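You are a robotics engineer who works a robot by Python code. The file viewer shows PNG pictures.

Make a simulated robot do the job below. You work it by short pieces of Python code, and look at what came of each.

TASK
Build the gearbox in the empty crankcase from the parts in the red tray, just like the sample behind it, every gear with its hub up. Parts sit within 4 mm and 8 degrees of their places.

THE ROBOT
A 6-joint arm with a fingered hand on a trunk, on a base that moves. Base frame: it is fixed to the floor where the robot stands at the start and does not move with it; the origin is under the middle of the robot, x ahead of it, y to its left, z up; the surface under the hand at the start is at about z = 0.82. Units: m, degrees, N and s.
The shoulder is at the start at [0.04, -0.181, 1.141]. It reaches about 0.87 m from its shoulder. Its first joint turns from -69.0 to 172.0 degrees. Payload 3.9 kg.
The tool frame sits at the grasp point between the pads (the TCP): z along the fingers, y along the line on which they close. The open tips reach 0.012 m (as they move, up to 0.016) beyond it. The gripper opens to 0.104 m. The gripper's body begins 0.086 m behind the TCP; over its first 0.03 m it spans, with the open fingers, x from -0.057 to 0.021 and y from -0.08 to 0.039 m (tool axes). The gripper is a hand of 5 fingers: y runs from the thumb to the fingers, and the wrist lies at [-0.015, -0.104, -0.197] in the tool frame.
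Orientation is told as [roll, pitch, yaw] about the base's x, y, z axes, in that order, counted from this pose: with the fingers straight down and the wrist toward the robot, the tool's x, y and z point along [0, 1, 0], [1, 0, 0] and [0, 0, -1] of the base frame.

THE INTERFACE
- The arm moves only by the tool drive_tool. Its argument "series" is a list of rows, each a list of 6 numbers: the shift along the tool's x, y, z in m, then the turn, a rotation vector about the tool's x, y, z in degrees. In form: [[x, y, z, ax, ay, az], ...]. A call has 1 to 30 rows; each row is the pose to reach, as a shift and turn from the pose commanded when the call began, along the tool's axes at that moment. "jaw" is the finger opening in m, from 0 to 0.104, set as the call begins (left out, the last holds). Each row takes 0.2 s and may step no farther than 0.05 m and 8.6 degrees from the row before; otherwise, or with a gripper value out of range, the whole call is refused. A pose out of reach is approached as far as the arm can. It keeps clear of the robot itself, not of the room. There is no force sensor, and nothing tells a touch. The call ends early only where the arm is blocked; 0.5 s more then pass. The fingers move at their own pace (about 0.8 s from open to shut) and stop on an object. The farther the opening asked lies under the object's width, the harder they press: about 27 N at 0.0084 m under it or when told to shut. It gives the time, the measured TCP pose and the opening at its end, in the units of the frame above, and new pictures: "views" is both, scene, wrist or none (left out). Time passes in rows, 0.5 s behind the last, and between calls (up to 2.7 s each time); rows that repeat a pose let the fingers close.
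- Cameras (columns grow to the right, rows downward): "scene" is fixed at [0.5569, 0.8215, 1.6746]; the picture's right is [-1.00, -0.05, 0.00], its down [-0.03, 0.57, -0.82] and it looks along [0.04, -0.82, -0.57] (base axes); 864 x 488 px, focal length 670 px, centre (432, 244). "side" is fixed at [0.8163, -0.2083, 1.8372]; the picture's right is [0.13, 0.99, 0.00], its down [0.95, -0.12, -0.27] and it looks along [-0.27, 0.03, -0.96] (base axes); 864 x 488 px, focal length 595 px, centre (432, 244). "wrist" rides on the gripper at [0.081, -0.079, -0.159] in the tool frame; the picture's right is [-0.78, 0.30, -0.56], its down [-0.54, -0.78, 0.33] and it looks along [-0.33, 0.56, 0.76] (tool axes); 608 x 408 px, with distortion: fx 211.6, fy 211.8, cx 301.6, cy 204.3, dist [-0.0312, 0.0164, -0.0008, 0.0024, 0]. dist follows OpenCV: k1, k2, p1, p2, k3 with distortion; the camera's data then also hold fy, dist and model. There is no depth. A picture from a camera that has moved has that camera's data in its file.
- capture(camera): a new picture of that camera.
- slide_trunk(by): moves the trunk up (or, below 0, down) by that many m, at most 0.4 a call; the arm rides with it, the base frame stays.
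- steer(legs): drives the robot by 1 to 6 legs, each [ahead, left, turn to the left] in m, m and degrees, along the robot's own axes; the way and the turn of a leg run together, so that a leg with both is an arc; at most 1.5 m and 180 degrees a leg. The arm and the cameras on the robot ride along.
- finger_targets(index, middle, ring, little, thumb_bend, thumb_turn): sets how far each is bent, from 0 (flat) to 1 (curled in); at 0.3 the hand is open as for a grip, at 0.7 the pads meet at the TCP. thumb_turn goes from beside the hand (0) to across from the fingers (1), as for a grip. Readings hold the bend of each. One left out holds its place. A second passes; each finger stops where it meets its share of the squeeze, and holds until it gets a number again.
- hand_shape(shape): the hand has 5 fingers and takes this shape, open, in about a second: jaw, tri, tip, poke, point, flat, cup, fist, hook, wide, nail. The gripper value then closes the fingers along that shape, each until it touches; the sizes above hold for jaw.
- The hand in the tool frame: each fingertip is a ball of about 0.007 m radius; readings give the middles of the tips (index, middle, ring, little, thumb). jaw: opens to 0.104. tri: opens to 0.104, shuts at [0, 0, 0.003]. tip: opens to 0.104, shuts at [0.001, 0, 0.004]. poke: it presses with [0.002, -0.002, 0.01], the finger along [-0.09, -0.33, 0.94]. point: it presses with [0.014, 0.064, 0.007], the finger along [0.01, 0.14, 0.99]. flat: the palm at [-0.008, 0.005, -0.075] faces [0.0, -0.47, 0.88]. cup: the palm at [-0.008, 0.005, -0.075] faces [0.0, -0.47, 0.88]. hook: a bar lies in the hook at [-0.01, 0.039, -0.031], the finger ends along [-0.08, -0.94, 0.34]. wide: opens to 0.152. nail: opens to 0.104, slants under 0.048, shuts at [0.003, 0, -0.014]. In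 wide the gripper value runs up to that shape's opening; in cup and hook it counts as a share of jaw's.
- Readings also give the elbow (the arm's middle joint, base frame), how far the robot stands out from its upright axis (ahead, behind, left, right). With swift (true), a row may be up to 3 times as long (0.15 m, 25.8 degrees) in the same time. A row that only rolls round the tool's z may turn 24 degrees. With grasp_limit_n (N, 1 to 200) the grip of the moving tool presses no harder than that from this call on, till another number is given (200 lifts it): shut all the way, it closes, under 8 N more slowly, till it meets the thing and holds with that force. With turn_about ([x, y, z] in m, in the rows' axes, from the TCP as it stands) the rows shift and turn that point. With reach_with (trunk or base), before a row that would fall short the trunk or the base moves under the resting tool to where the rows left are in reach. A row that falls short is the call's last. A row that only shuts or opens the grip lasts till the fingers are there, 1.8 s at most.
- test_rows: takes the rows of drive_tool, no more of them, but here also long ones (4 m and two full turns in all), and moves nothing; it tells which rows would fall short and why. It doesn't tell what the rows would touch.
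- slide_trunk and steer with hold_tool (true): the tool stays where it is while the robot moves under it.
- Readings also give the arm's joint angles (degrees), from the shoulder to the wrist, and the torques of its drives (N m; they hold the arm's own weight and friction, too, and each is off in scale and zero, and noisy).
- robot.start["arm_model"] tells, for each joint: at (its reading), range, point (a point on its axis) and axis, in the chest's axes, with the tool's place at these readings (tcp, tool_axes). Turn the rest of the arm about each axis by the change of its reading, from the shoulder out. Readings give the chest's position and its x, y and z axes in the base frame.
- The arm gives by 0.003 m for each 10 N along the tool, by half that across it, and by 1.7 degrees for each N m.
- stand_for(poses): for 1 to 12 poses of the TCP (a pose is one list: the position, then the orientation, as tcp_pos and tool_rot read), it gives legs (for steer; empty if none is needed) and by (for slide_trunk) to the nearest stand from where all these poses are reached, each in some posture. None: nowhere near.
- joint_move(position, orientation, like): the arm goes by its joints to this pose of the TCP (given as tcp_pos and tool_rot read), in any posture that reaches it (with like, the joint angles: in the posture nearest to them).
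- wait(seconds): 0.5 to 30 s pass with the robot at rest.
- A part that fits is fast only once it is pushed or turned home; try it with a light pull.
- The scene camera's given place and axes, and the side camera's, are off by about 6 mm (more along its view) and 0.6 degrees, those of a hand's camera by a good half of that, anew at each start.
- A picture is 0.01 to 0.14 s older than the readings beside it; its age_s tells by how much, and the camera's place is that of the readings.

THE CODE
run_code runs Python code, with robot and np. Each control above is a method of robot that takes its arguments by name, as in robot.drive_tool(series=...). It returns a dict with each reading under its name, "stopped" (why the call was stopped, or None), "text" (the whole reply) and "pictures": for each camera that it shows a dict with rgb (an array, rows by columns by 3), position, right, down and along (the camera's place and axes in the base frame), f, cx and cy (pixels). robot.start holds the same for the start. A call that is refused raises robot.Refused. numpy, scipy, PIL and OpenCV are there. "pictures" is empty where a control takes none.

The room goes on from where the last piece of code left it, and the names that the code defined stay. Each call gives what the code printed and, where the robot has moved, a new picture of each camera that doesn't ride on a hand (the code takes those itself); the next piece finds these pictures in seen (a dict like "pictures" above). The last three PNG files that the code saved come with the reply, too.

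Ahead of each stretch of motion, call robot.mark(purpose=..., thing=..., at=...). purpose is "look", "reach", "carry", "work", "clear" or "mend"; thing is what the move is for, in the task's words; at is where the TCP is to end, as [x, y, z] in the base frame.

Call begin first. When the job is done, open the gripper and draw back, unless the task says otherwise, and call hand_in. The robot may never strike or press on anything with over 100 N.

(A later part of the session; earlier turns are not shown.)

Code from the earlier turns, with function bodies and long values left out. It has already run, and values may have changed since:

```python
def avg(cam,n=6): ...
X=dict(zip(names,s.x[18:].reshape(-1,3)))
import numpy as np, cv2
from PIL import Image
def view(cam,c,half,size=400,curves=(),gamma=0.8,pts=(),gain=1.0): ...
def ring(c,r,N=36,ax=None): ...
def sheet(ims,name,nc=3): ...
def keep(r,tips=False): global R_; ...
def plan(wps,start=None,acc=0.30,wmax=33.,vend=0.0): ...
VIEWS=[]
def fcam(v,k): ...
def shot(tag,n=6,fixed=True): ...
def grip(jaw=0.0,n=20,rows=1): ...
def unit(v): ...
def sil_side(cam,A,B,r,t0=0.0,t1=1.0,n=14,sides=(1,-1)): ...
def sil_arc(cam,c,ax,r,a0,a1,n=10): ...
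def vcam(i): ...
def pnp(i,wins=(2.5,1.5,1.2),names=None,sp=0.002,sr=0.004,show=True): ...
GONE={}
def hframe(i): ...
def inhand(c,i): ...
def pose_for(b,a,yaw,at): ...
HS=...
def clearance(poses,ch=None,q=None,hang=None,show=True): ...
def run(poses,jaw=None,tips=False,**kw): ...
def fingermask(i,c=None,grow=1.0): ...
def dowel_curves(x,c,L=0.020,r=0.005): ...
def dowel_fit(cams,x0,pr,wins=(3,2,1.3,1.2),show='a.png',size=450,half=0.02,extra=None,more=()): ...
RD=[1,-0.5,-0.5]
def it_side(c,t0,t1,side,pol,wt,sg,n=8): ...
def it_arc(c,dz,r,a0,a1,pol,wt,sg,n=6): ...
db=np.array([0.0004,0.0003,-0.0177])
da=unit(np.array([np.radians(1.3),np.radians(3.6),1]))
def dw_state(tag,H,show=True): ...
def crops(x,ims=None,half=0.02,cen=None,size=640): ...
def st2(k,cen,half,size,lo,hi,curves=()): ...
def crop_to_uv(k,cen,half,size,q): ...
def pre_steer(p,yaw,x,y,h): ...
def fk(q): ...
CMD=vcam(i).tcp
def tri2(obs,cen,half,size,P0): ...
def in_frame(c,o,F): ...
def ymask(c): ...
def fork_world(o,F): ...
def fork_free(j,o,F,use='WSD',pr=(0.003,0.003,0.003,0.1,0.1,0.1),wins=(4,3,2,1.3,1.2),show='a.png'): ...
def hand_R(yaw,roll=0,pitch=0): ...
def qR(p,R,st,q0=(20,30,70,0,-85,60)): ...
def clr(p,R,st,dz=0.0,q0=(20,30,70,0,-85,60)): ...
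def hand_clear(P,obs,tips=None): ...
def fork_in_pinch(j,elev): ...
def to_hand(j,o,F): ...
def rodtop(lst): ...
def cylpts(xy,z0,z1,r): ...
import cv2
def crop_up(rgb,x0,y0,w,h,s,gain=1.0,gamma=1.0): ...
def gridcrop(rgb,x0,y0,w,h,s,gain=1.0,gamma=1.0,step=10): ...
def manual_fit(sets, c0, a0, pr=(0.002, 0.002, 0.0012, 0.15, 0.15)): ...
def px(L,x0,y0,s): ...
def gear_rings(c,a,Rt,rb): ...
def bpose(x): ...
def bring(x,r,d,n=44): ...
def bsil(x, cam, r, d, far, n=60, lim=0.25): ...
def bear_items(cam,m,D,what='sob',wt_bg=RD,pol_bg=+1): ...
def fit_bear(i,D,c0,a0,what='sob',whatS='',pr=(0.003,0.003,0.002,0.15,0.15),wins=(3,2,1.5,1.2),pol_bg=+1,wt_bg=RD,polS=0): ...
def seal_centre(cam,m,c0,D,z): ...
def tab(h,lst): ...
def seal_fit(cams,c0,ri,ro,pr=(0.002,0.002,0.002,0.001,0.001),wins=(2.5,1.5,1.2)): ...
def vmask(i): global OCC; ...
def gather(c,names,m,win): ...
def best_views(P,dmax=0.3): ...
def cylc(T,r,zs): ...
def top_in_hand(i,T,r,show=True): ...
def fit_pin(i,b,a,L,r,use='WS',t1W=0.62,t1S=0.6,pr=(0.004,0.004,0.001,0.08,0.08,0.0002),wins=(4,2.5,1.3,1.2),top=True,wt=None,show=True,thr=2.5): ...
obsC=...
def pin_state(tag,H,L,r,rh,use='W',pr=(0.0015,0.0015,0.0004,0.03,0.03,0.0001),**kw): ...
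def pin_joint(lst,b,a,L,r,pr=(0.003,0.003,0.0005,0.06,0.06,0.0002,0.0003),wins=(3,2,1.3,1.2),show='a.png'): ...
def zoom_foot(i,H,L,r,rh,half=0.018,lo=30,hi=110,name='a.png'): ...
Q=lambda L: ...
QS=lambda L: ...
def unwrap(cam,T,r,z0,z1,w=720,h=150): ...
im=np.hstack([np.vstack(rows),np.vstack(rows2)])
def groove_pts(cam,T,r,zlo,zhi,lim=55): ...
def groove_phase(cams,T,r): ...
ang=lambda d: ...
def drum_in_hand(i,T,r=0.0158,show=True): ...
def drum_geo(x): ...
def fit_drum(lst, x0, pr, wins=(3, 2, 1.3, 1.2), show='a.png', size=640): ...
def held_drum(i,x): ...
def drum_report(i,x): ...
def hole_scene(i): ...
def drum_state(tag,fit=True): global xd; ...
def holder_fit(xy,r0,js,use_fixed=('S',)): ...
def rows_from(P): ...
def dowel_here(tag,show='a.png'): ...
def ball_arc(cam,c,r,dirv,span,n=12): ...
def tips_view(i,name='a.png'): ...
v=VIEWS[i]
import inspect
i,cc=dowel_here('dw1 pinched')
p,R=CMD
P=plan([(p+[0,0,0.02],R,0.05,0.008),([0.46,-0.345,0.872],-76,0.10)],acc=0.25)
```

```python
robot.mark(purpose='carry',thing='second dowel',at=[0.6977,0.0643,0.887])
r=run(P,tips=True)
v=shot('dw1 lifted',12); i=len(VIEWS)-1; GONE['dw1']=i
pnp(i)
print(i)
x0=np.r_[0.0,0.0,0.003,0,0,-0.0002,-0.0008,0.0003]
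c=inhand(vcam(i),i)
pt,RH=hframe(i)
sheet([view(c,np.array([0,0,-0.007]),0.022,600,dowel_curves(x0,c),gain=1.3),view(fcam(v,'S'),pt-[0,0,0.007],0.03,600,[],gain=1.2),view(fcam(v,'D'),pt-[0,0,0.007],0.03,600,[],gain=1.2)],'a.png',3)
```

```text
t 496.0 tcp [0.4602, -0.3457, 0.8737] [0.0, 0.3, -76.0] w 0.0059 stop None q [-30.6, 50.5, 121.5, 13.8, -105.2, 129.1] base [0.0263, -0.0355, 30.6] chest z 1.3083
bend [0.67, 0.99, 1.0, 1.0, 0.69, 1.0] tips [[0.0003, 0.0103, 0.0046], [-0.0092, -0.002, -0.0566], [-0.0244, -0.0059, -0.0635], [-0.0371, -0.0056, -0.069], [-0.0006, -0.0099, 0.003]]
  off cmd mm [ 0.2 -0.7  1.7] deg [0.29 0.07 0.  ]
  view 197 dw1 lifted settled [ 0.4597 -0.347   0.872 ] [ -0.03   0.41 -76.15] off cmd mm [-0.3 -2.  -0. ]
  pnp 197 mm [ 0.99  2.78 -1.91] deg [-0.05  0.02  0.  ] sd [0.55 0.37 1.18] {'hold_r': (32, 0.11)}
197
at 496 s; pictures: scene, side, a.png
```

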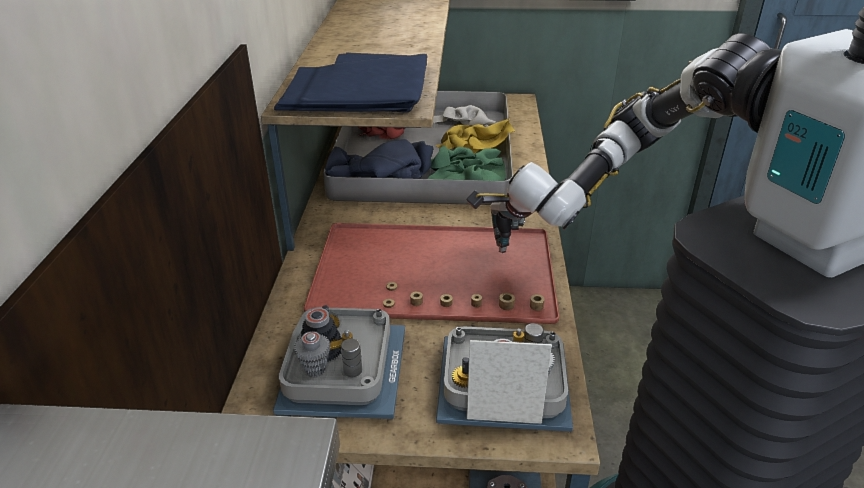

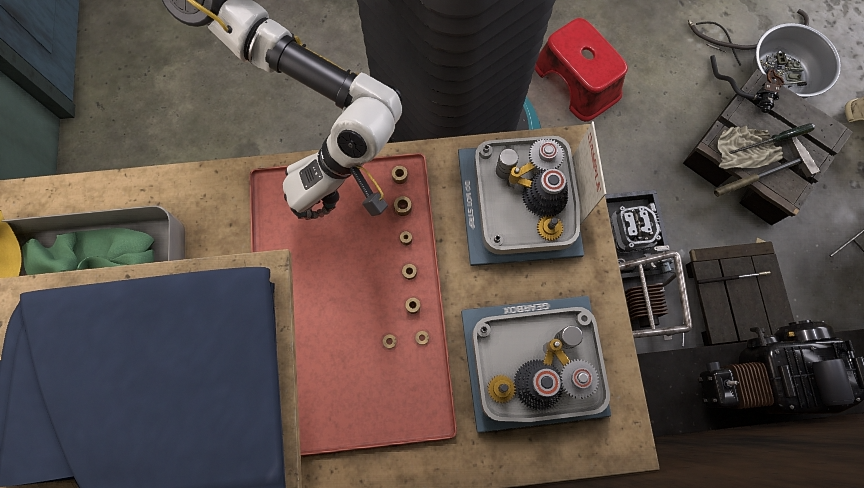

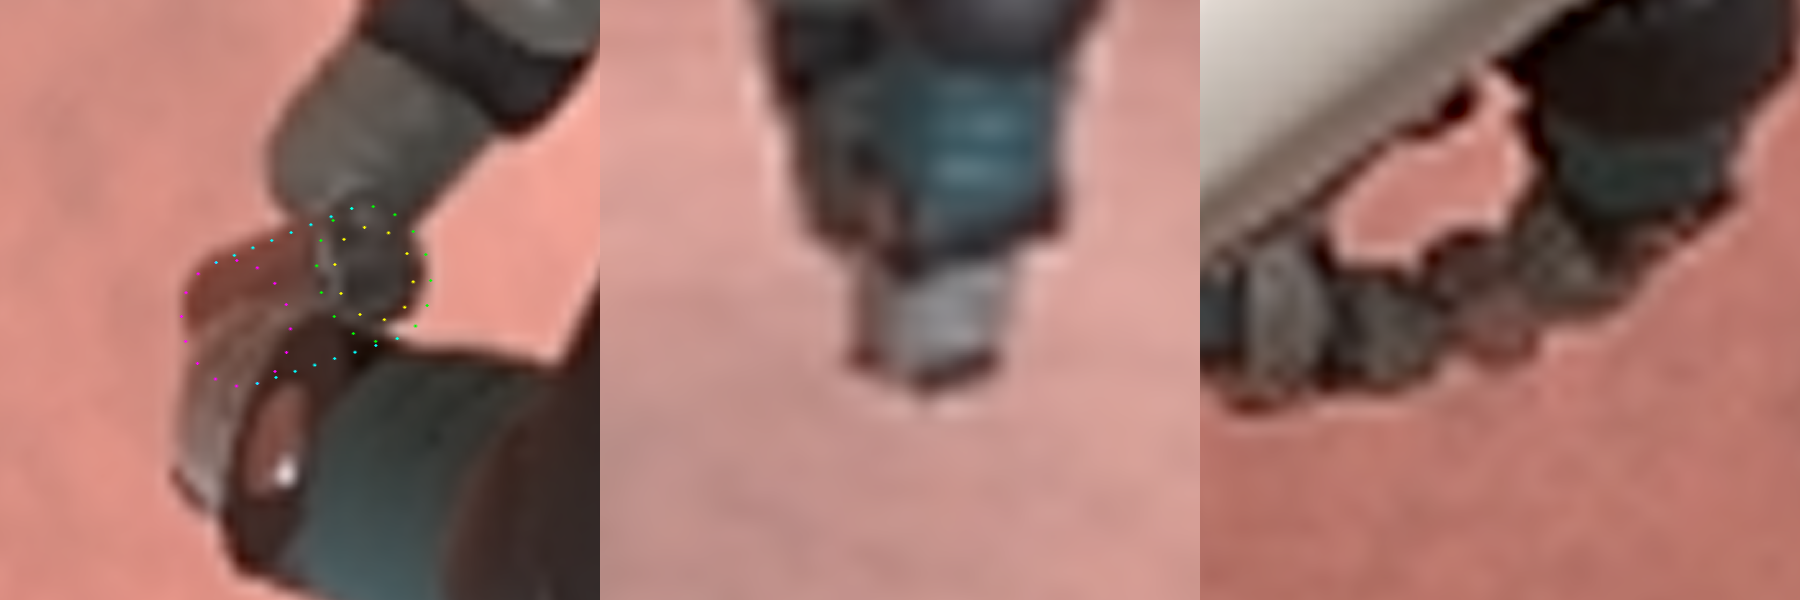

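```python
x=dowel_fit([(inhand(vcam(i),i),fingermask(i),0.3,dict(pol=1,wt=RD,bottom=True,t1=0.7))],x0,[0.002,0.002,0.0005,0.08,0.08,0.0002,0.0002,0.0001],size=700)
xw1=x
a=unit([x[3],x[4],1.]); print('bottom',np.round((x[:3]-0.0195*a)*1000,2))
```

```text
  top [0.0014 0.0005 0.003 ] tilt [2.65 1.01] dr,dL,db [-0.28 -0.8   0.29] sd [0.34 0.42 0.49] [1.69 1.75] [0.18 0.2  0.1 ]
bottom [  0.54   0.17 -16.46]
at 496 s; pictures: a.png
```

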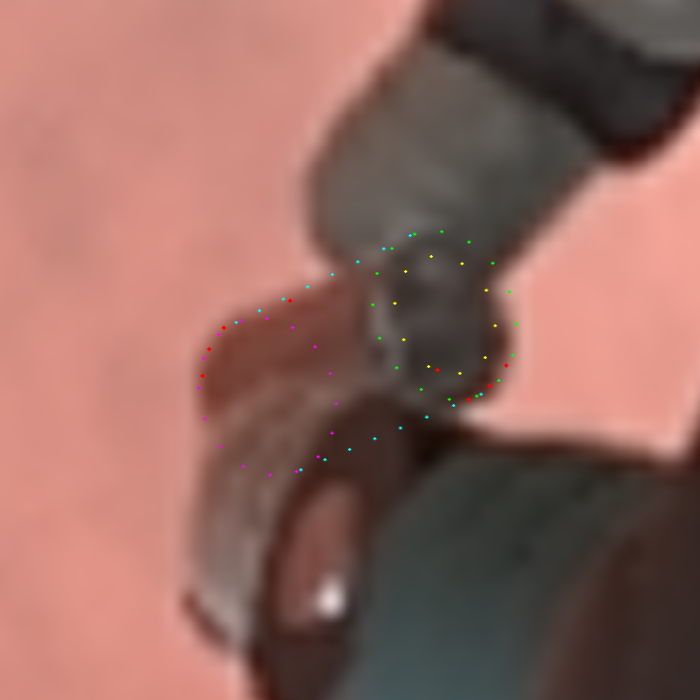

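```python
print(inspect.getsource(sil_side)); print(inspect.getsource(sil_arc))
m0=fingermask(i); print(type(m0), getattr(m0,'shape',None))
c=inhand(vcam(i),i)
im=view(c,np.array([0,0,-0.007]),0.018,900,dowel_curves(x0,c)+dowel_curves(xw1,c)[:0],gain=1.6)
sheet([im,view(c,np.array([0,0,-0.007]),0.018,900,[],gain=1.9)],'a.png',2)
```

```text
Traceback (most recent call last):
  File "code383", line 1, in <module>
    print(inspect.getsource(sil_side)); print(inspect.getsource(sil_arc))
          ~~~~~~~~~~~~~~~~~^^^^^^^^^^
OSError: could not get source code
at 496 s; pictures: none, as the robot has not moved
```

```python
m0=fingermask(i); print(type(m0), getattr(m0,'shape',None))
c=inhand(vcam(i),i)
im=view(c,np.array([0,0,-0.007]),0.018,900,dowel_curves(x0,c),gain=1.6)
sheet([im,view(c,np.array([0,0,-0.007]),0.018,900,[],gain=1.9)],'a.png',2)
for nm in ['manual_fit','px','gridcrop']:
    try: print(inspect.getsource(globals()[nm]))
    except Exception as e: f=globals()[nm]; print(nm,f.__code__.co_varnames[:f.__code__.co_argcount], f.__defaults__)
```

```text
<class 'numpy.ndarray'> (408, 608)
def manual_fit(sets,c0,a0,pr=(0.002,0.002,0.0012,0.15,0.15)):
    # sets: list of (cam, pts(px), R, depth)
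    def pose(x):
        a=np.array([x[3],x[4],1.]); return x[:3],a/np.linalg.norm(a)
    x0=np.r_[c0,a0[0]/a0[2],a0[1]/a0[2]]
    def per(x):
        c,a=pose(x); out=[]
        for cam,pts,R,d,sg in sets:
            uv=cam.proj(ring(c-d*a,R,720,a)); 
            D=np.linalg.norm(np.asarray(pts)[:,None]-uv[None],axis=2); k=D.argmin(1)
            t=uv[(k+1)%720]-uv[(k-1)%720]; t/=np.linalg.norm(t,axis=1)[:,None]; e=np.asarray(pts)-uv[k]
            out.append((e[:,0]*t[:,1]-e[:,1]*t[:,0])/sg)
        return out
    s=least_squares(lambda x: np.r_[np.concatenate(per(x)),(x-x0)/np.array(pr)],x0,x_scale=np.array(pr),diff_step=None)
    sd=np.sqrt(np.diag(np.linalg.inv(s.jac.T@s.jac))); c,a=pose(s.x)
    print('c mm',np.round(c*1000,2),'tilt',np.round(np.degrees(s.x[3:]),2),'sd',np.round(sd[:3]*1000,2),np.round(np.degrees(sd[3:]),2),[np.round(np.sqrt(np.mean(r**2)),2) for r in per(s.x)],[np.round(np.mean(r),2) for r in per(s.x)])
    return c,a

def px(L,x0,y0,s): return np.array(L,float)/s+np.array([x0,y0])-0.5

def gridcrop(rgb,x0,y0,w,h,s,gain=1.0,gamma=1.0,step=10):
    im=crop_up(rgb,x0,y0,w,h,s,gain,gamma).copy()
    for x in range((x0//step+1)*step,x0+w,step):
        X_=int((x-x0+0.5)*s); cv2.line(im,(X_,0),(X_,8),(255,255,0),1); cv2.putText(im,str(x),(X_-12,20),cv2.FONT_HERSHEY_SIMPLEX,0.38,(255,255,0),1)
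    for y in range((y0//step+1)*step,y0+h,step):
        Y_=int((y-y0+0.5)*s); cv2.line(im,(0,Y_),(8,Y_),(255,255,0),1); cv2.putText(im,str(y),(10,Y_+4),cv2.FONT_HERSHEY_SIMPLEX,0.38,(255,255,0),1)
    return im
at 496 s; pictures: a.png
```

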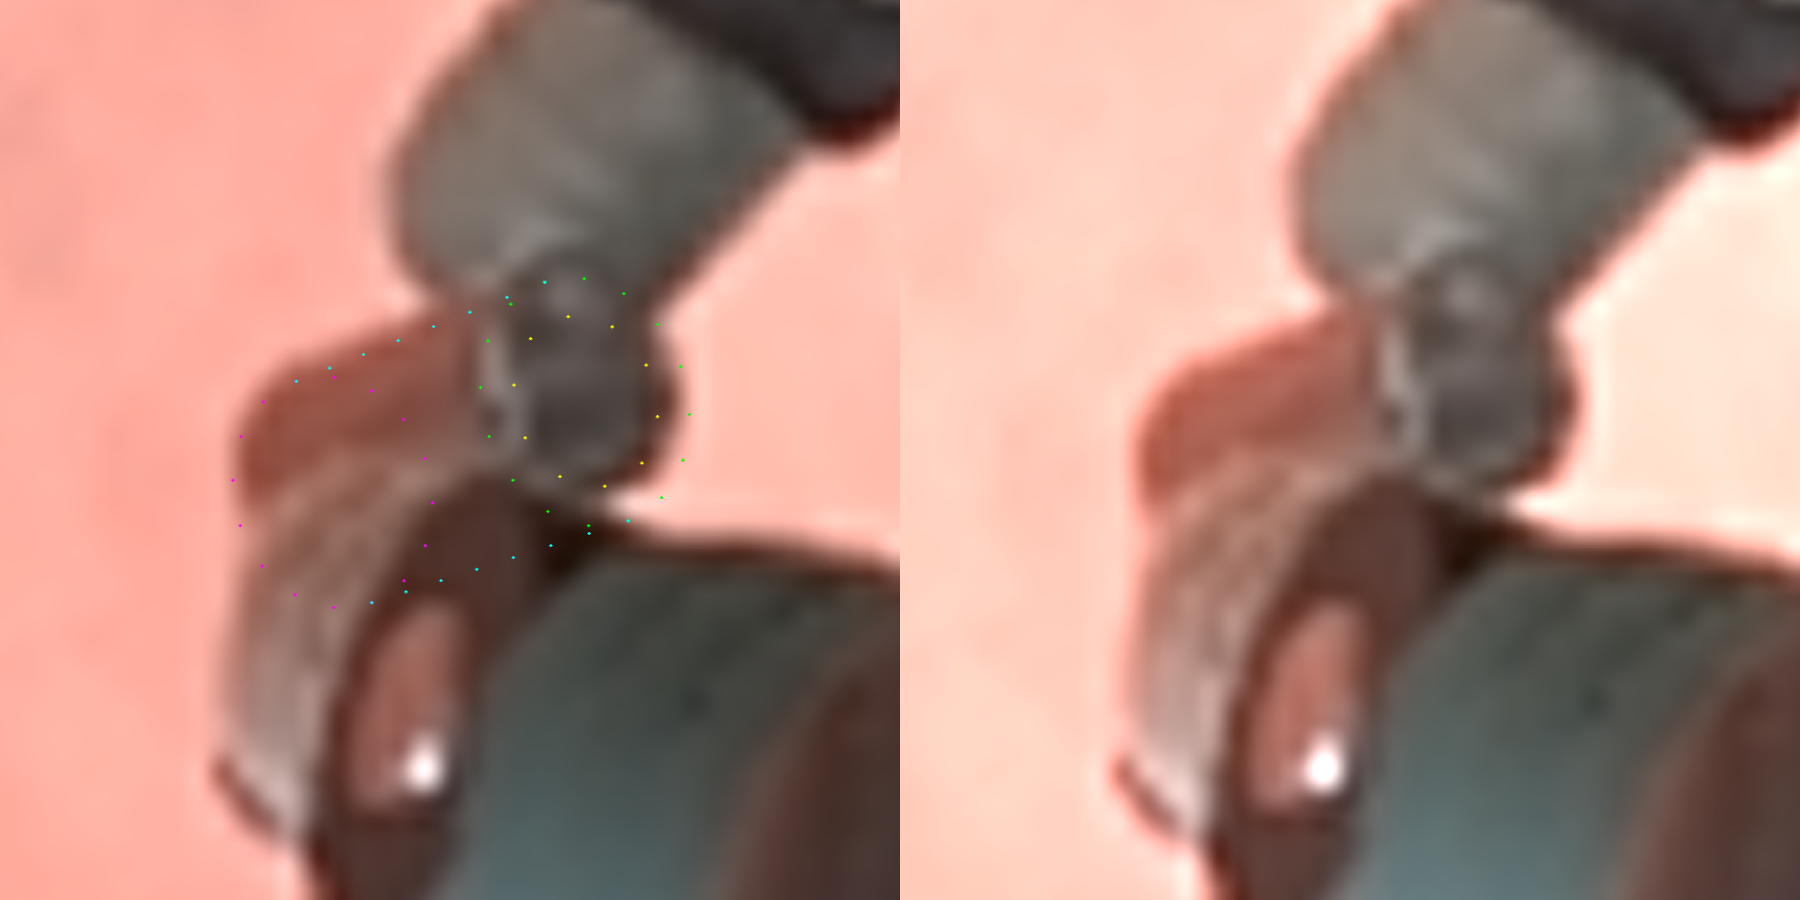

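```python
res=[]
for g in (0.8,0.6):
    m=fingermask(i,None,g)
    x=dowel_fit([(inhand(vcam(i),i),m,0.3,dict(pol=1,wt=RD,bottom=True,t1=0.92,bore=False))],xw1,[0.002,0.002,0.0005,0.08,0.08,0.0002,0.0002,0.0001],size=800,half=0.016,show='g%d.png'%int(g*10))
    a=unit([x[3],x[4],1.]); print('bottom',np.round((x[:3]-0.0195*a)*1000,2)); res.append(x)
```

```text
top [0.0013 0.0005 0.003 ] tilt [3.91 0.61] dr,dL,db [-0.39 -0.79  0.29] sd [0.39 0.37 0.49] [1.55 1.58] [0.14 0.2  0.1 ]
bottom [  0.     0.32 -16.46]
  top [0.0015 0.0005 0.003 ] tilt [4.59 0.46] dr,dL,db [-0.36 -0.79  0.29] sd [0.39 0.38 0.49] [1.57 1.62] [0.14 0.2  0.1 ]
bottom [ -0.02   0.3  -16.43]
at 496 s; pictures: g8.png, g6.png
```

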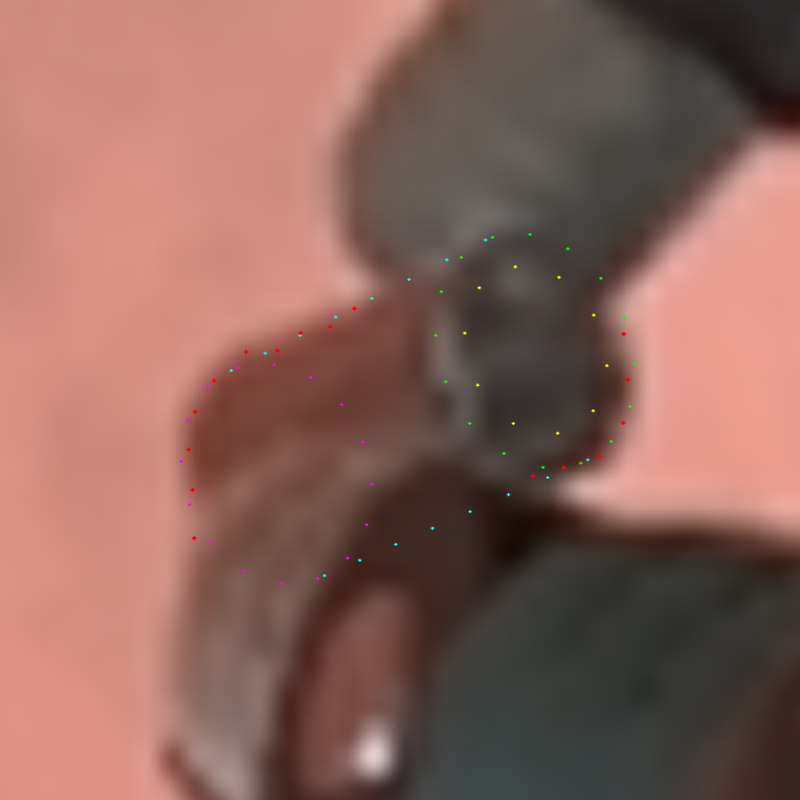

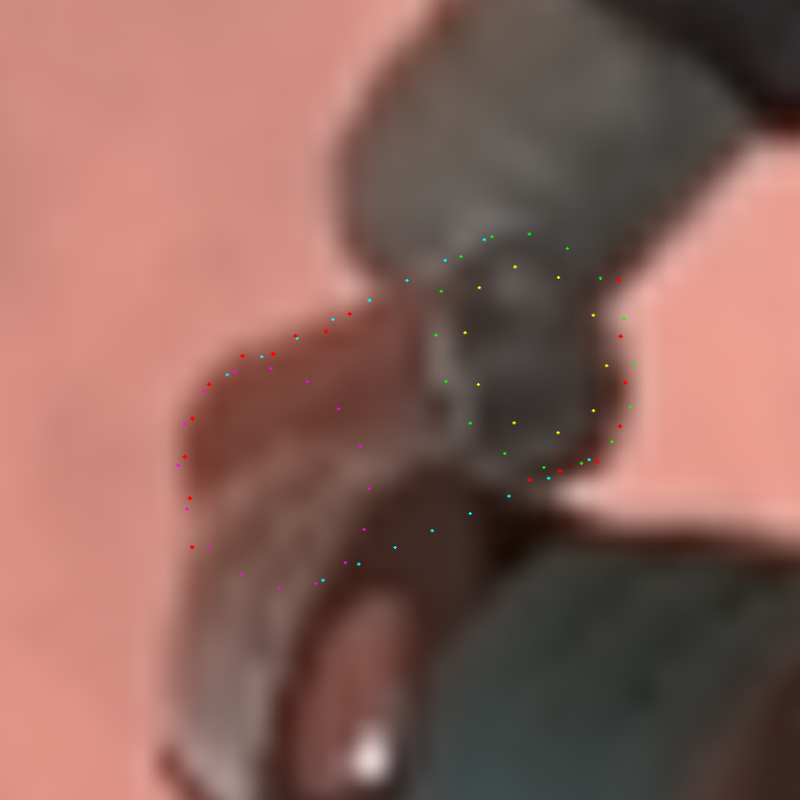

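```python
db=np.array([0.0003,0.0003,-0.0165]); da=unit([np.radians(3.2),np.radians(0.8),1.])
H=X['h_dB']
obs=np.vstack([obsC,cylpts((0.7274,0.0279),0.83,0.925,0.016)])
print(obsC.shape, obsC.min(0), obsC.max(0))
for yaw in (55,60,65,70,75,80):
    pf,Rf=pose_for(db,da,yaw,H+[0,0,-0.005])
    print(yaw,np.round(pf,4),hand_clear([(pf,Rf)],obs))
ph,Rh=pose_for(db,da,68,H+[0,0,0.008])
print(ph)
P=plan([([0.56,-0.285,0.915],-45,0.22,0.05),([0.645,-0.10,0.965],20,0.22,0.05),(ph+[-0.012,-0.008,0.035],Rh,0.14,0.018),(ph,Rh,0.05)],acc=0.3)
print(len(P)); print(robot.test_rows(series=rows_from(P)[:30])['text'][:300]); clearance(P)
print(hand_clear(P,obs))
print(np.round([p for p,R in P],3))
```

```text
(1947, 3) [ 0.6906 -0.1045  0.865 ] [0.8315 0.0582 0.9417]
55 [0.6974 0.063  0.8905] [(-0.008, 5)]
60 [0.6975 0.063  0.8905] [(-0.005, 5)]
65 [0.6976 0.063  0.8905] [(-0.002, 5)]
70 [0.6977 0.063  0.8905] [(0.001, 5)]
75 [0.6979 0.063  0.8905] [(0.003, 5)]
80 [0.698  0.063  0.8905] [(0.006, 5)]
[0.6977 0.063  0.9035]
27
every row is in reach
fingertips at the last pose, as now bent (base frame): [[0.7, 0.072, 0.901], [0.704, 0.053, 0.961], [0.718, 0.043, 0.968], [0.729, 0.038, 0.973], [0.694, 0.053, 0.901]]
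rows 27 err 0.0 qmin [ -28.   12.   59.    3. -105.  -45.] qmax [ 42.  48. 120.  37. -73. 125.] qend [ 42.  12.  59.  37. -73. -45.] near {}
[(0.293, 8), (0.28, 8), (0.264, 8), (0.248, 8), (0.234, 8), (0.216, 6), (0.195, 6), (0.176, 6), (0.157, 6), (0.138, 0), (0.121, 0), (0.104, 0), (0.091, 0), (0.08, 0), (0.072, 0), (0.069, 0), (0.069, 0), (0.075, 0), (0.063, 5), (0.047, 5), (0.033, 0), (0.026, 0), (0.027, 0), (0.022, 5), (0.014, 5), (0.008, 5), (0.005, 5)]
[[ 0.466 -0.341  0.875]
 [ 0.481 -0.332  0.881]
 [ 0.502 -0.32   0.89 ]
 [ 0.522 -0.308  0.899]
 [ 0.541 -0.294  0.907]
 [ 0.556 -0.279  0.914]
 [ 0.568 -0.263  0.92 ]
 [ 0.578 -0.245  0.926]
 [ 0.587 -0.227  0.931]
 [ 0.595 -0.209  0.936]
 [ 0.603 -0.191  0.94 ]
 [ 0.612 -0.173  0.945]
 [ 0.62  -0.154  0.95 ]
 [ 0.628 -0.136  0.955]
 [ 0.636 -0.118  0.958]
 [ 0.643 -0.098  0.96 ]
 [ 0.65  -0.079  0.96 ]
 [ 0.656 -0.059  0.958]
 [ 0.661 -0.038  0.954]
 [ 0.667 -0.018  0.951]
 [ 0.672  0.003  0.947]
 [ 0.677  0.024  0.944]
 [ 0.683  0.044  0.94 ]
 [ 0.689  0.057  0.928]
 [ 0.692  0.06   0.919]
 [ 0.696  0.062  0.91 ]
 [ 0.698  0.063  0.904]]
at 496 s; pictures: scene, side
```

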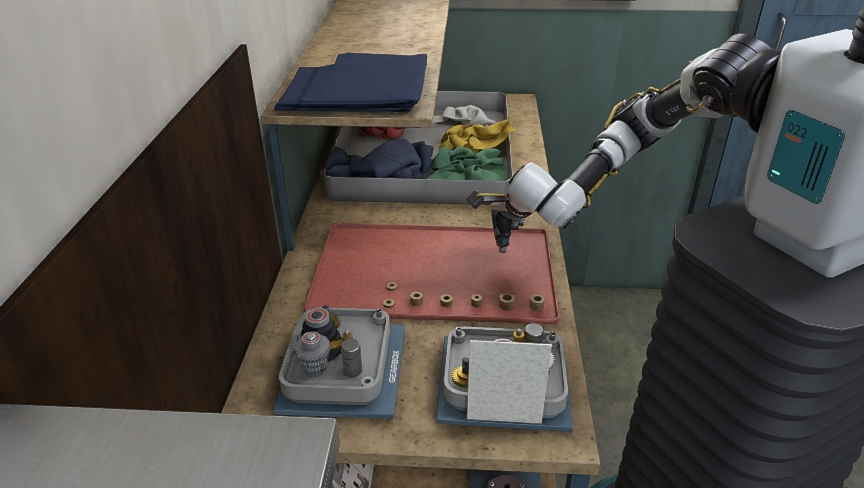

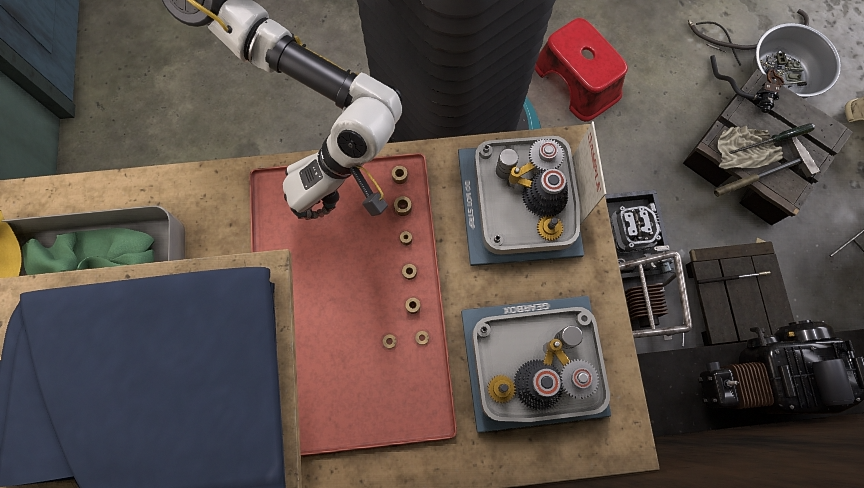

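```python
print(np.round(HS,3))
for k in X:
    if k.startswith('h_') or k in ('bLp','bSp','ringA','ringB'): print(k,np.round(X[k],4))
v=VIEWS[197]; pt,Rt=vcam(197).tcp
cs=[]
out=[]
for k in (fcam(v,'S'),fcam(v,'D'),vcam(197)):
    cur=[ball_arc(k,Rt@s[:3]+pt,s[3],[0,0,-1.0],180,24)[0] for s in HS[2:8]]
    out.append(view(k,pt+[0,0,0.035],0.075,600,cur,gain=1.3))
sheet(out,'a.png',3)
```

```text
[[ 0.     0.02  -0.02   0.022]
 [ 0.    -0.025 -0.025  0.018]
 [-0.03   0.02  -0.04   0.026]
 [ 0.005  0.035 -0.05   0.02 ]
 [-0.015  0.02  -0.085  0.038]
 [ 0.    -0.045 -0.07   0.02 ]
 [-0.015 -0.02  -0.11   0.04 ]
 [-0.015 -0.05  -0.14   0.04 ]
 [ 0.081 -0.079 -0.159  0.025]
 [ 0.04  -0.075 -0.16   0.015]]
ringA [ 0.6885 -0.2537  0.8288]
ringB [ 0.6895 -0.1987  0.8288]
h_kick [ 0.7899 -0.0848  0.8652]
h_out [ 0.7907 -0.0258  0.8653]
h_in [0.7914 0.0281 0.8653]
h_rod [0.737  0.0018 0.8653]
h_drum [0.7274 0.0279 0.8653]
h_dA [ 0.6956 -0.0995  0.879 ]
h_dB [0.6977 0.0643 0.8791]
bLp [ 0.7909 -0.0259  0.9396]
bSp [0.7908 0.0273 0.9382]
at 496 s; pictures: a.png
```

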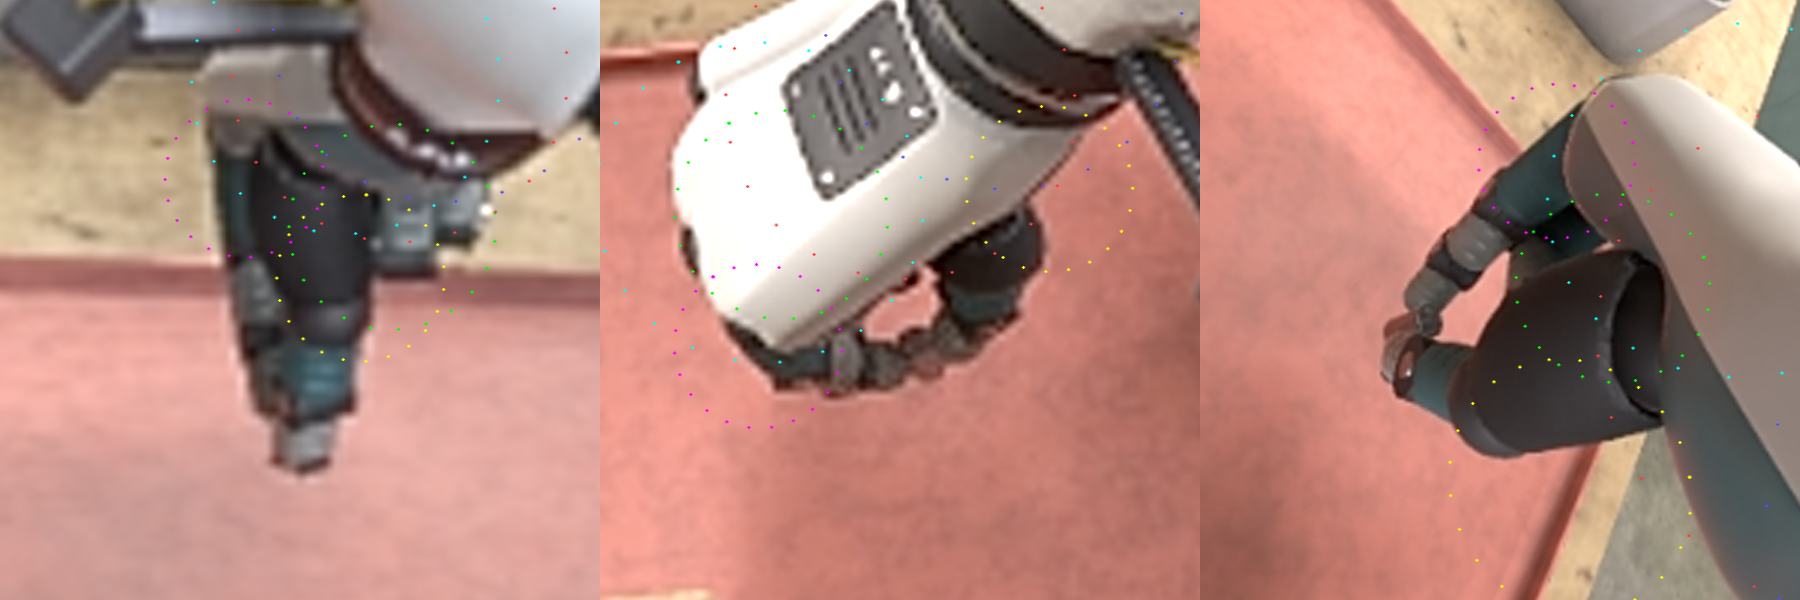

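```python
ph,Rh=pose_for(db,da,77,H+[0,0,0.009])
P=plan([([0.56,-0.285,0.915],-42,0.22,0.05),([0.645,-0.10,0.965],25,0.22,0.05),(ph+[-0.012,-0.006,0.035],Rh,0.14,0.018),(ph,Rh,0.05)],acc=0.3)
print(len(P)); t=robot.test_rows(series=rows_from(P)[:30])['text']; print(t[:60]); clearance(P)
hc=hand_clear(P,obs); print(min(hc))
assert t.startswith('every row') and len(P)<=30 and min(hc)[0]>0.004
r=run(P,tips=True)
i=dw_state('dw1 hover',H)
```

```text
28
every row is in reach
fingertips at the last pose, as now be
rows 28 err 0.0 qmin [ -28.   13.   52.    5. -105.  -56.] qmax [ 47.  48. 120.  42. -76. 124.] qend [ 47.  13.  52.  42. -76. -56.] near {}
(0.01, 5)
t 502.9 tcp [0.697, 0.0604, 0.905] [0.7, -3.1, 76.8] w 0.004 stop None q [45.4, 13.0, 55.6, 41.8, -77.4, -54.0] base [0.0263, -0.0355, 30.6] chest z 1.3087
bend [0.66, 0.99, 1.0, 1.0, 0.69, 1.0] tips [[0.0016, 0.0117, 0.0042], [-0.0092, -0.002, -0.0566], [-0.0244, -0.0059, -0.0635], [-0.0371, -0.0056, -0.069], [-0.0006, -0.0099, 0.003]]
  off cmd mm [-0.9 -2.6  0.5] deg [-0.12 -0.08 -0.18]
  view 198 dw1 hover settled [0.6975 0.0615 0.9036] [ 0.78 -2.93 76.76] off cmd mm [-0.4 -1.5 -0.9]
  pnp 198 mm [ 0.25 -0.54  1.3 ] deg [-0.01 -0.02 -0.01] sd [0.79 0.41 0.72] {'bLp': (32, 0.15)}
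  real [0.6977 0.061  0.9049] -cmd [-0.2 -2.1  0.4] bottom-hole [-0.19 -2.13  9.35] axis [0.  0.3] torq [21.09, 3.62, -0.62, 7.15, -0.14, 0.63, -0.02]
at 503 s; pictures: scene, side, a.png
```

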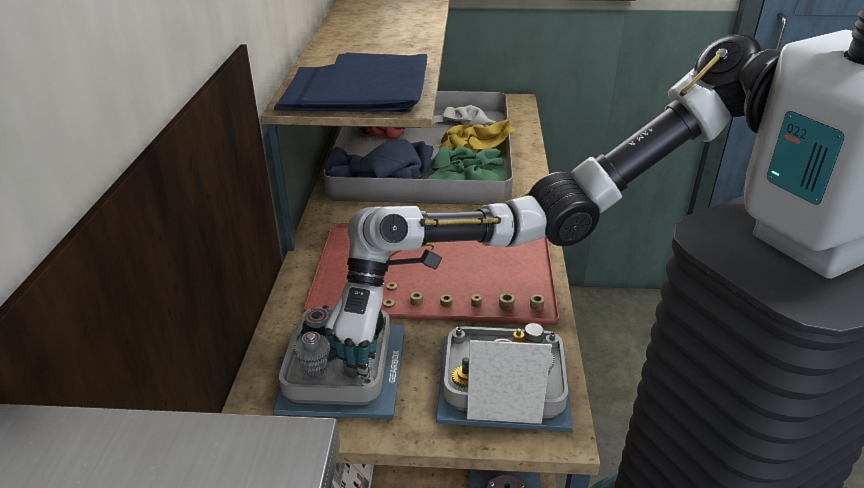

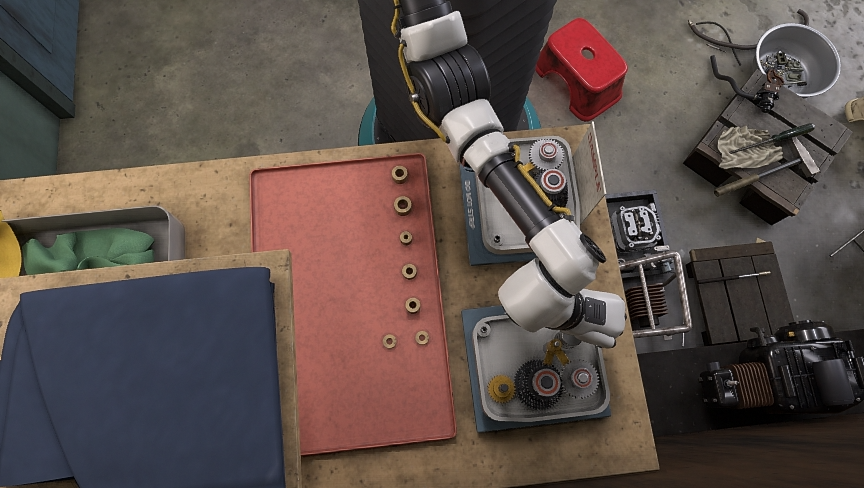

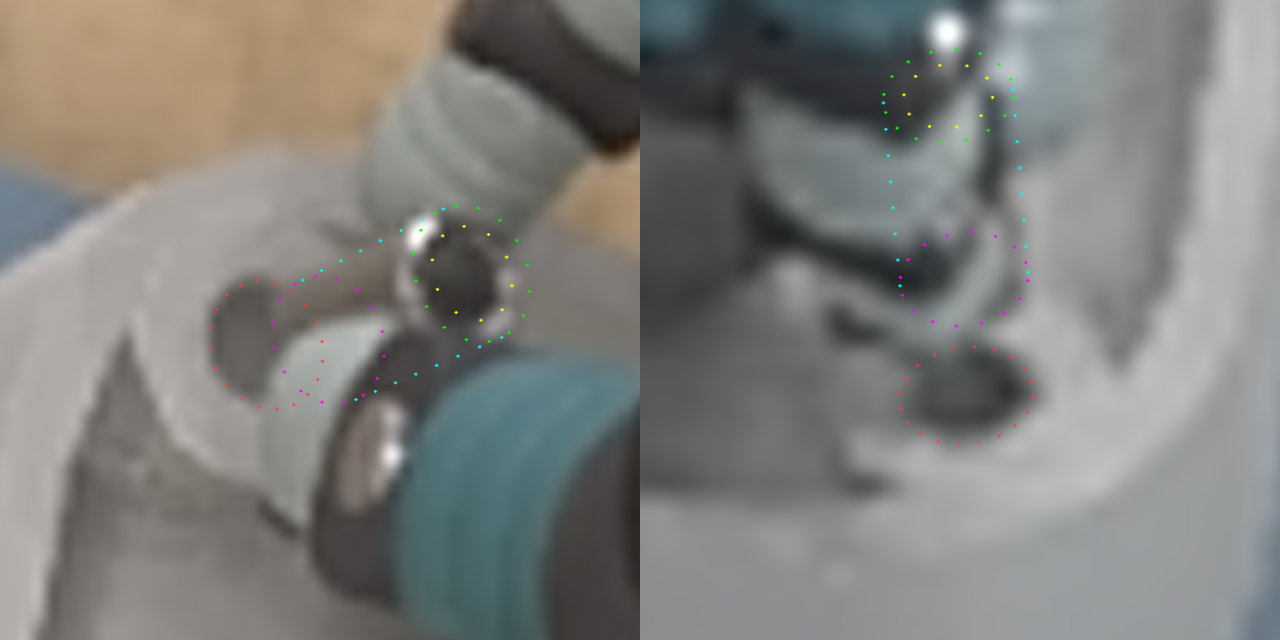

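```python
xa=np.r_[db+0.0195*da,da[0],da[1],-0.0003,-0.0008,0.0003]
v=shot('dw1 hover b',20); j=len(VIEWS)-1; v['S']=avg('scene',20); v['held']=VIEWS[198]['held']; pnp(j)
print(v['tips'],R_['grip_width'])
sheet([view(inhand(vcam(k),k),np.array([0,0,-0.007]),0.018,800,dowel_curves(xa,inhand(vcam(k),k)),gain=1.4) for k in (197,j)],'a.png',2)
sheet([view(inhand(vcam(k),k),np.array([0,0,-0.007]),0.018,800,[],gain=1.4) for k in (197,j)],'b.png',2)
```

```text
view 199 dw1 hover b settled [0.6975 0.0615 0.9036] [ 0.78 -2.93 76.76] off cmd mm [-0.4 -1.5 -0.9]
  pnp 199 mm [ 0.3  -0.56  1.26] deg [-0.02 -0.01 -0.01] sd [0.79 0.41 0.72] {'bLp': (32, 0.15)}
[[ 0.0016  0.0117  0.0042]
 [-0.0092 -0.002  -0.0566]
 [-0.0244 -0.0059 -0.0635]
 [-0.0371 -0.0056 -0.069 ]
 [-0.0006 -0.0099  0.003 ]] 0.004
at 503 s; pictures: a.png, b.png
```

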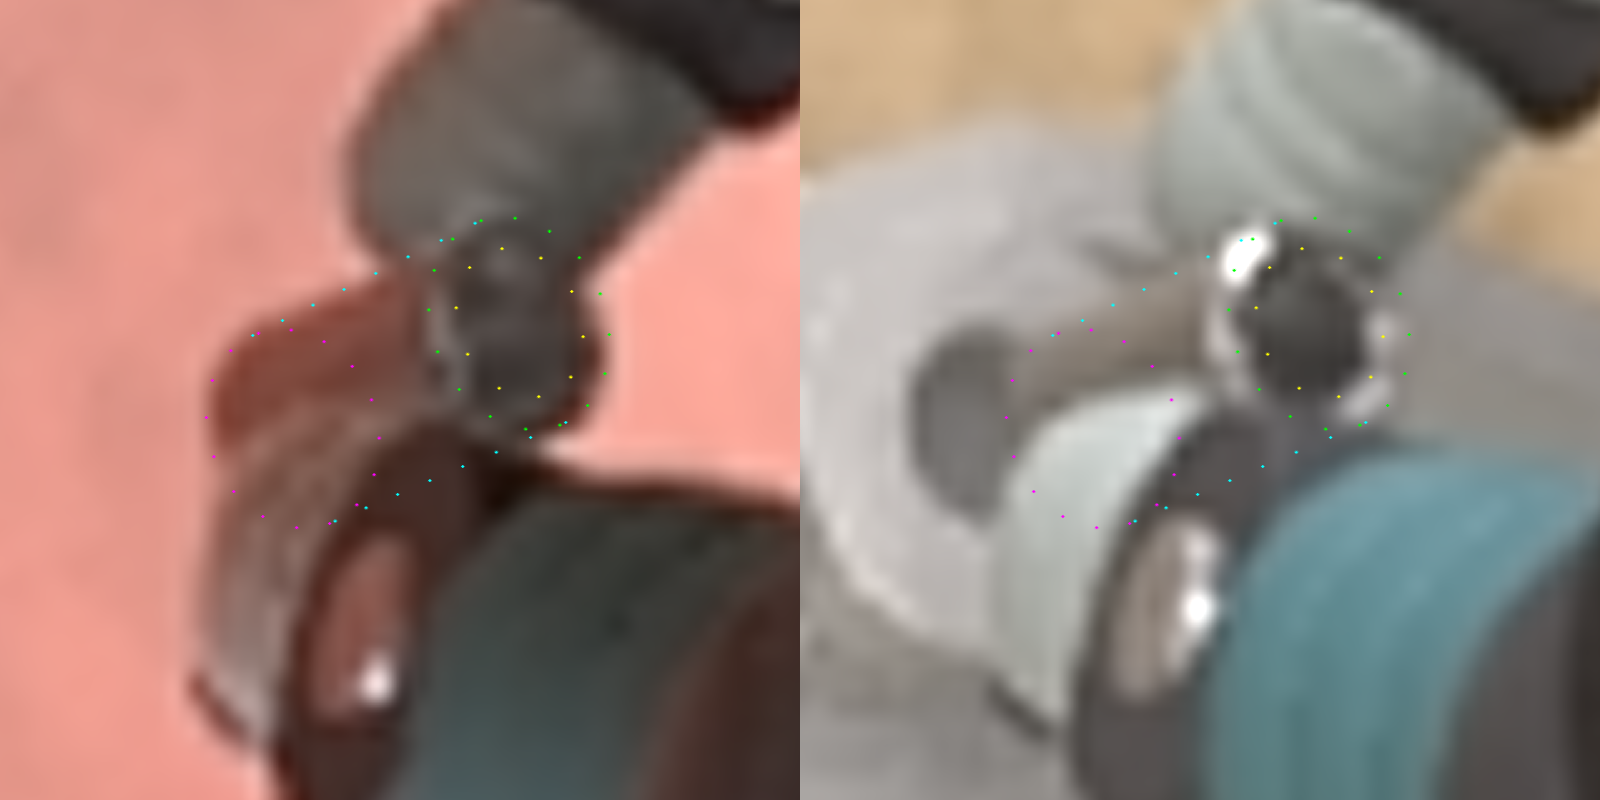

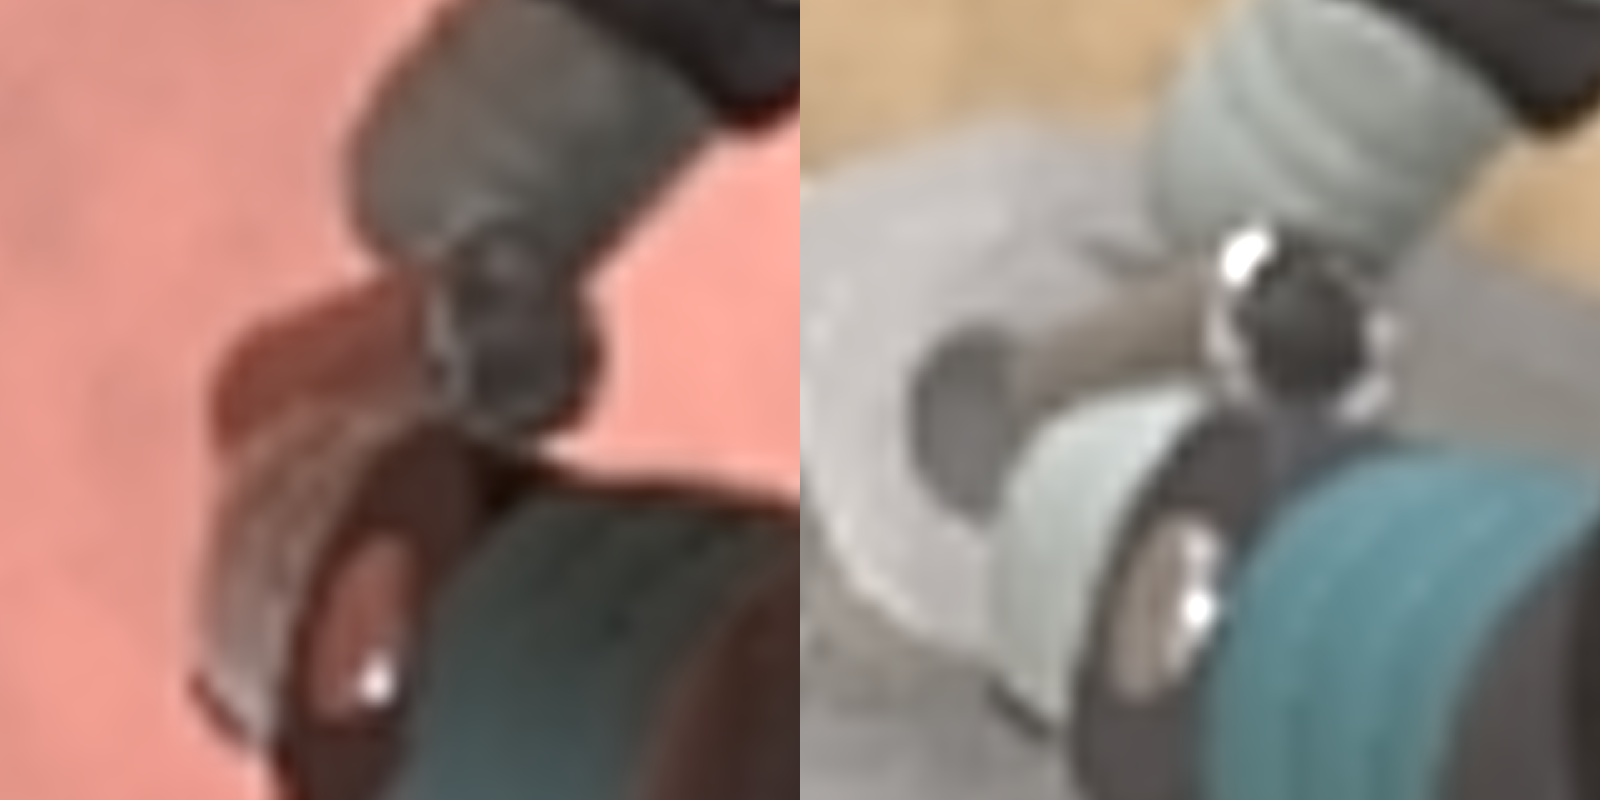

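```python
def raw(k): 
    v=VIEWS[k]; return v
print(VIEWS[199].keys(), type(VIEWS[199].get('W')), vcam(199).__dict__.keys())
c=inhand(vcam(199),199); uv=c.proj(np.array([[0,0,-0.007]])); print(uv)
```

```text
dict_keys(['tag', 'tips', 'w', 'S', 'D', 'W', 'tcp', 'held', 'd']) <class 'dict'> dict_keys(['pos', 'R', 'f', 'fy', 'cx', 'cy', 'dist', 'img', 'tcp'])
[[293.5802 244.1153]]
at 503 s; pictures: none, as the robot has not moved
```

```python
W=avg('wrist',40); fl=W['fl']
x0_,y0_,w_,h_,s_=268,224,46,38,20
def up(a): return cv2.resize(a[y0_:y0_+h_,x0_:x0_+w_].astype(np.float32),None,fx=s_,fy=s_,interpolation=cv2.INTER_CUBIC)
L=up(fl.mean(2)); C=up((fl[...,0]-fl[...,2])/fl.mean(2))
def nrm(a,lo,hi): return np.repeat((np.clip((a-lo)/(hi-lo),0,1)*255).astype(np.uint8)[...,None],3,2)
A=nrm(L,60,140); B=nrm(C,-0.05,0.25)
c=inhand(vcam(199),199)
for im in (A,B):
    for cv_ in dowel_curves(xa,c):
        for u,vv in c.proj(cv_): cv2.circle(im,(int((u-x0_+0.5)*s_),int((vv-y0_+0.5)*s_)),2,(255,0,0),-1)
Image.fromarray(np.hstack([A,B])).save('a.png')
```

```text
at 503 s; pictures: a.png
```

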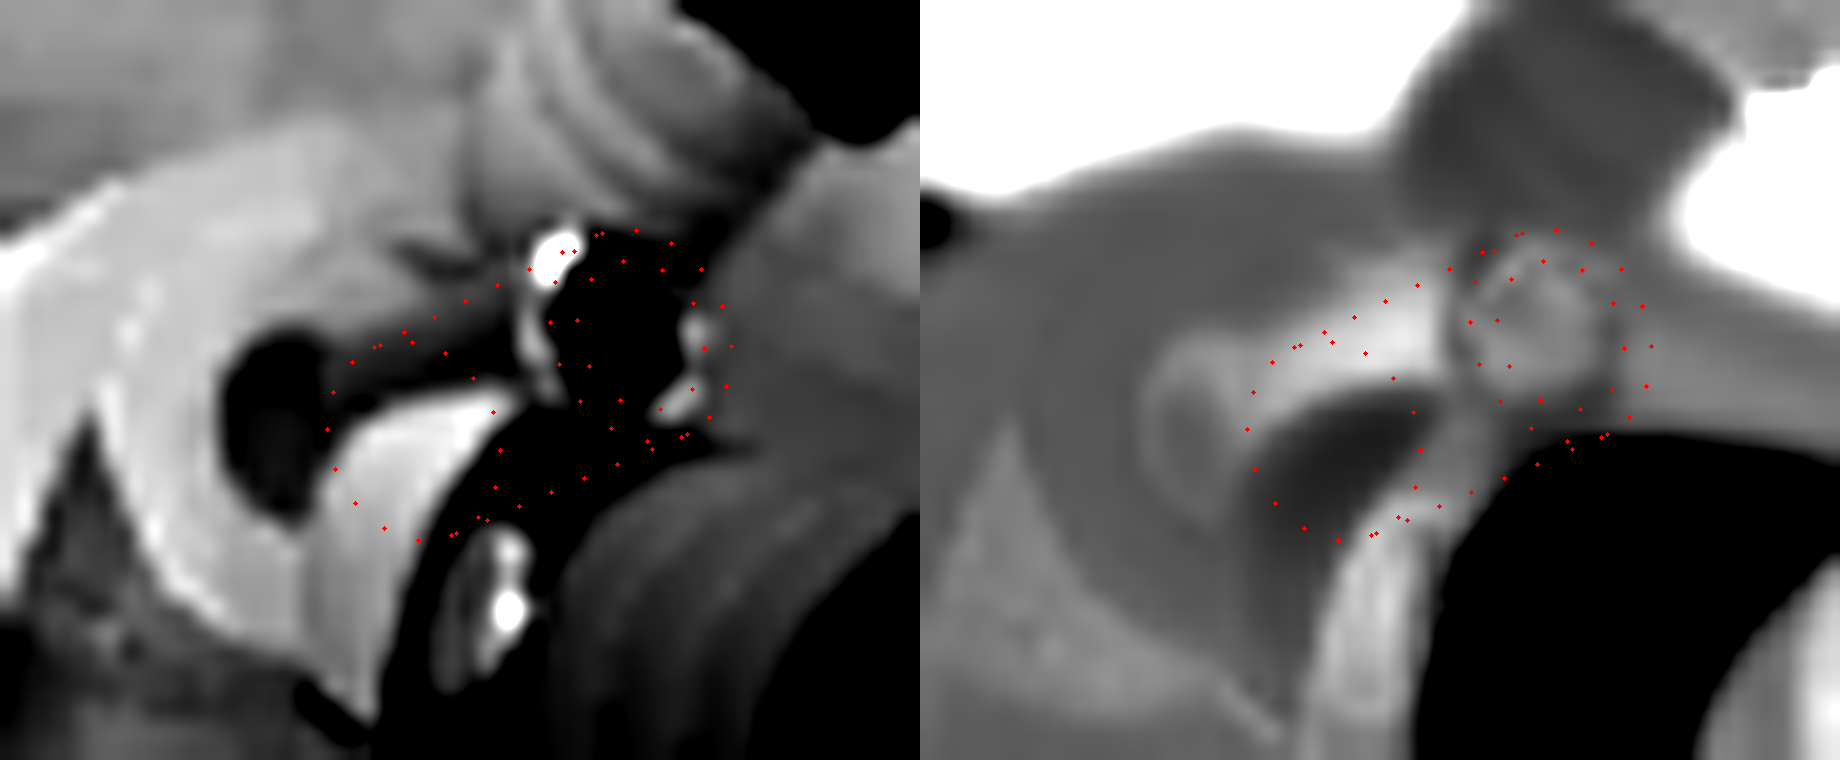

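```python
v=VIEWS[199]; v['S']=avg('scene',40); v['W']['rgb']=W['rgb']; v['W']['fl']=W['fl']
pt,RH=hframe(199)
def xw(xh,pt,RH):
    a=RH@unit([xh[3],xh[4],1.]); return np.r_[pt+RH@xh[:3],a[0]/a[2],a[1]/a[2],xh[5:]]
cS=fcam(v,'S'); uv=cS.proj(np.array([H+[0,0,0.012]]))[0]; print(uv)
xs,ys=int(uv[0])-17,int(uv[1])-17
im=gridcrop(v['S']['rgb'],xs,ys,34,34,26,gain=1.25)
im2=im.copy()
for cv_ in dowel_curves(xw(xa,pt,RH),cS)+[ring(H,0.005,20)]:
    for u,vv in cS.proj(cv_): cv2.circle(im2,(int((u-xs+0.5)*26),int((vv-ys+0.5)*26)),2,(255,0,0),-1)
Rt=vcam(199).tcp[1]
for t in (np.array([0.0003,0.0103,0.0046]),np.array([-0.0006,-0.009,0.003])):
    for u,vv in cS.proj(ball_arc(cS,pt+Rt@t,0.007,[0,0,-1.0],180,24)[0]): cv2.circle(im2,(int((u-xs+0.5)*26),int((vv-ys+0.5)*26)),2,(0,255,0),-1)
Image.fromarray(np.hstack([im,im2])).save('a.png')
```

```text
[366.9285 376.0833]
at 503 s; pictures: a.png
```

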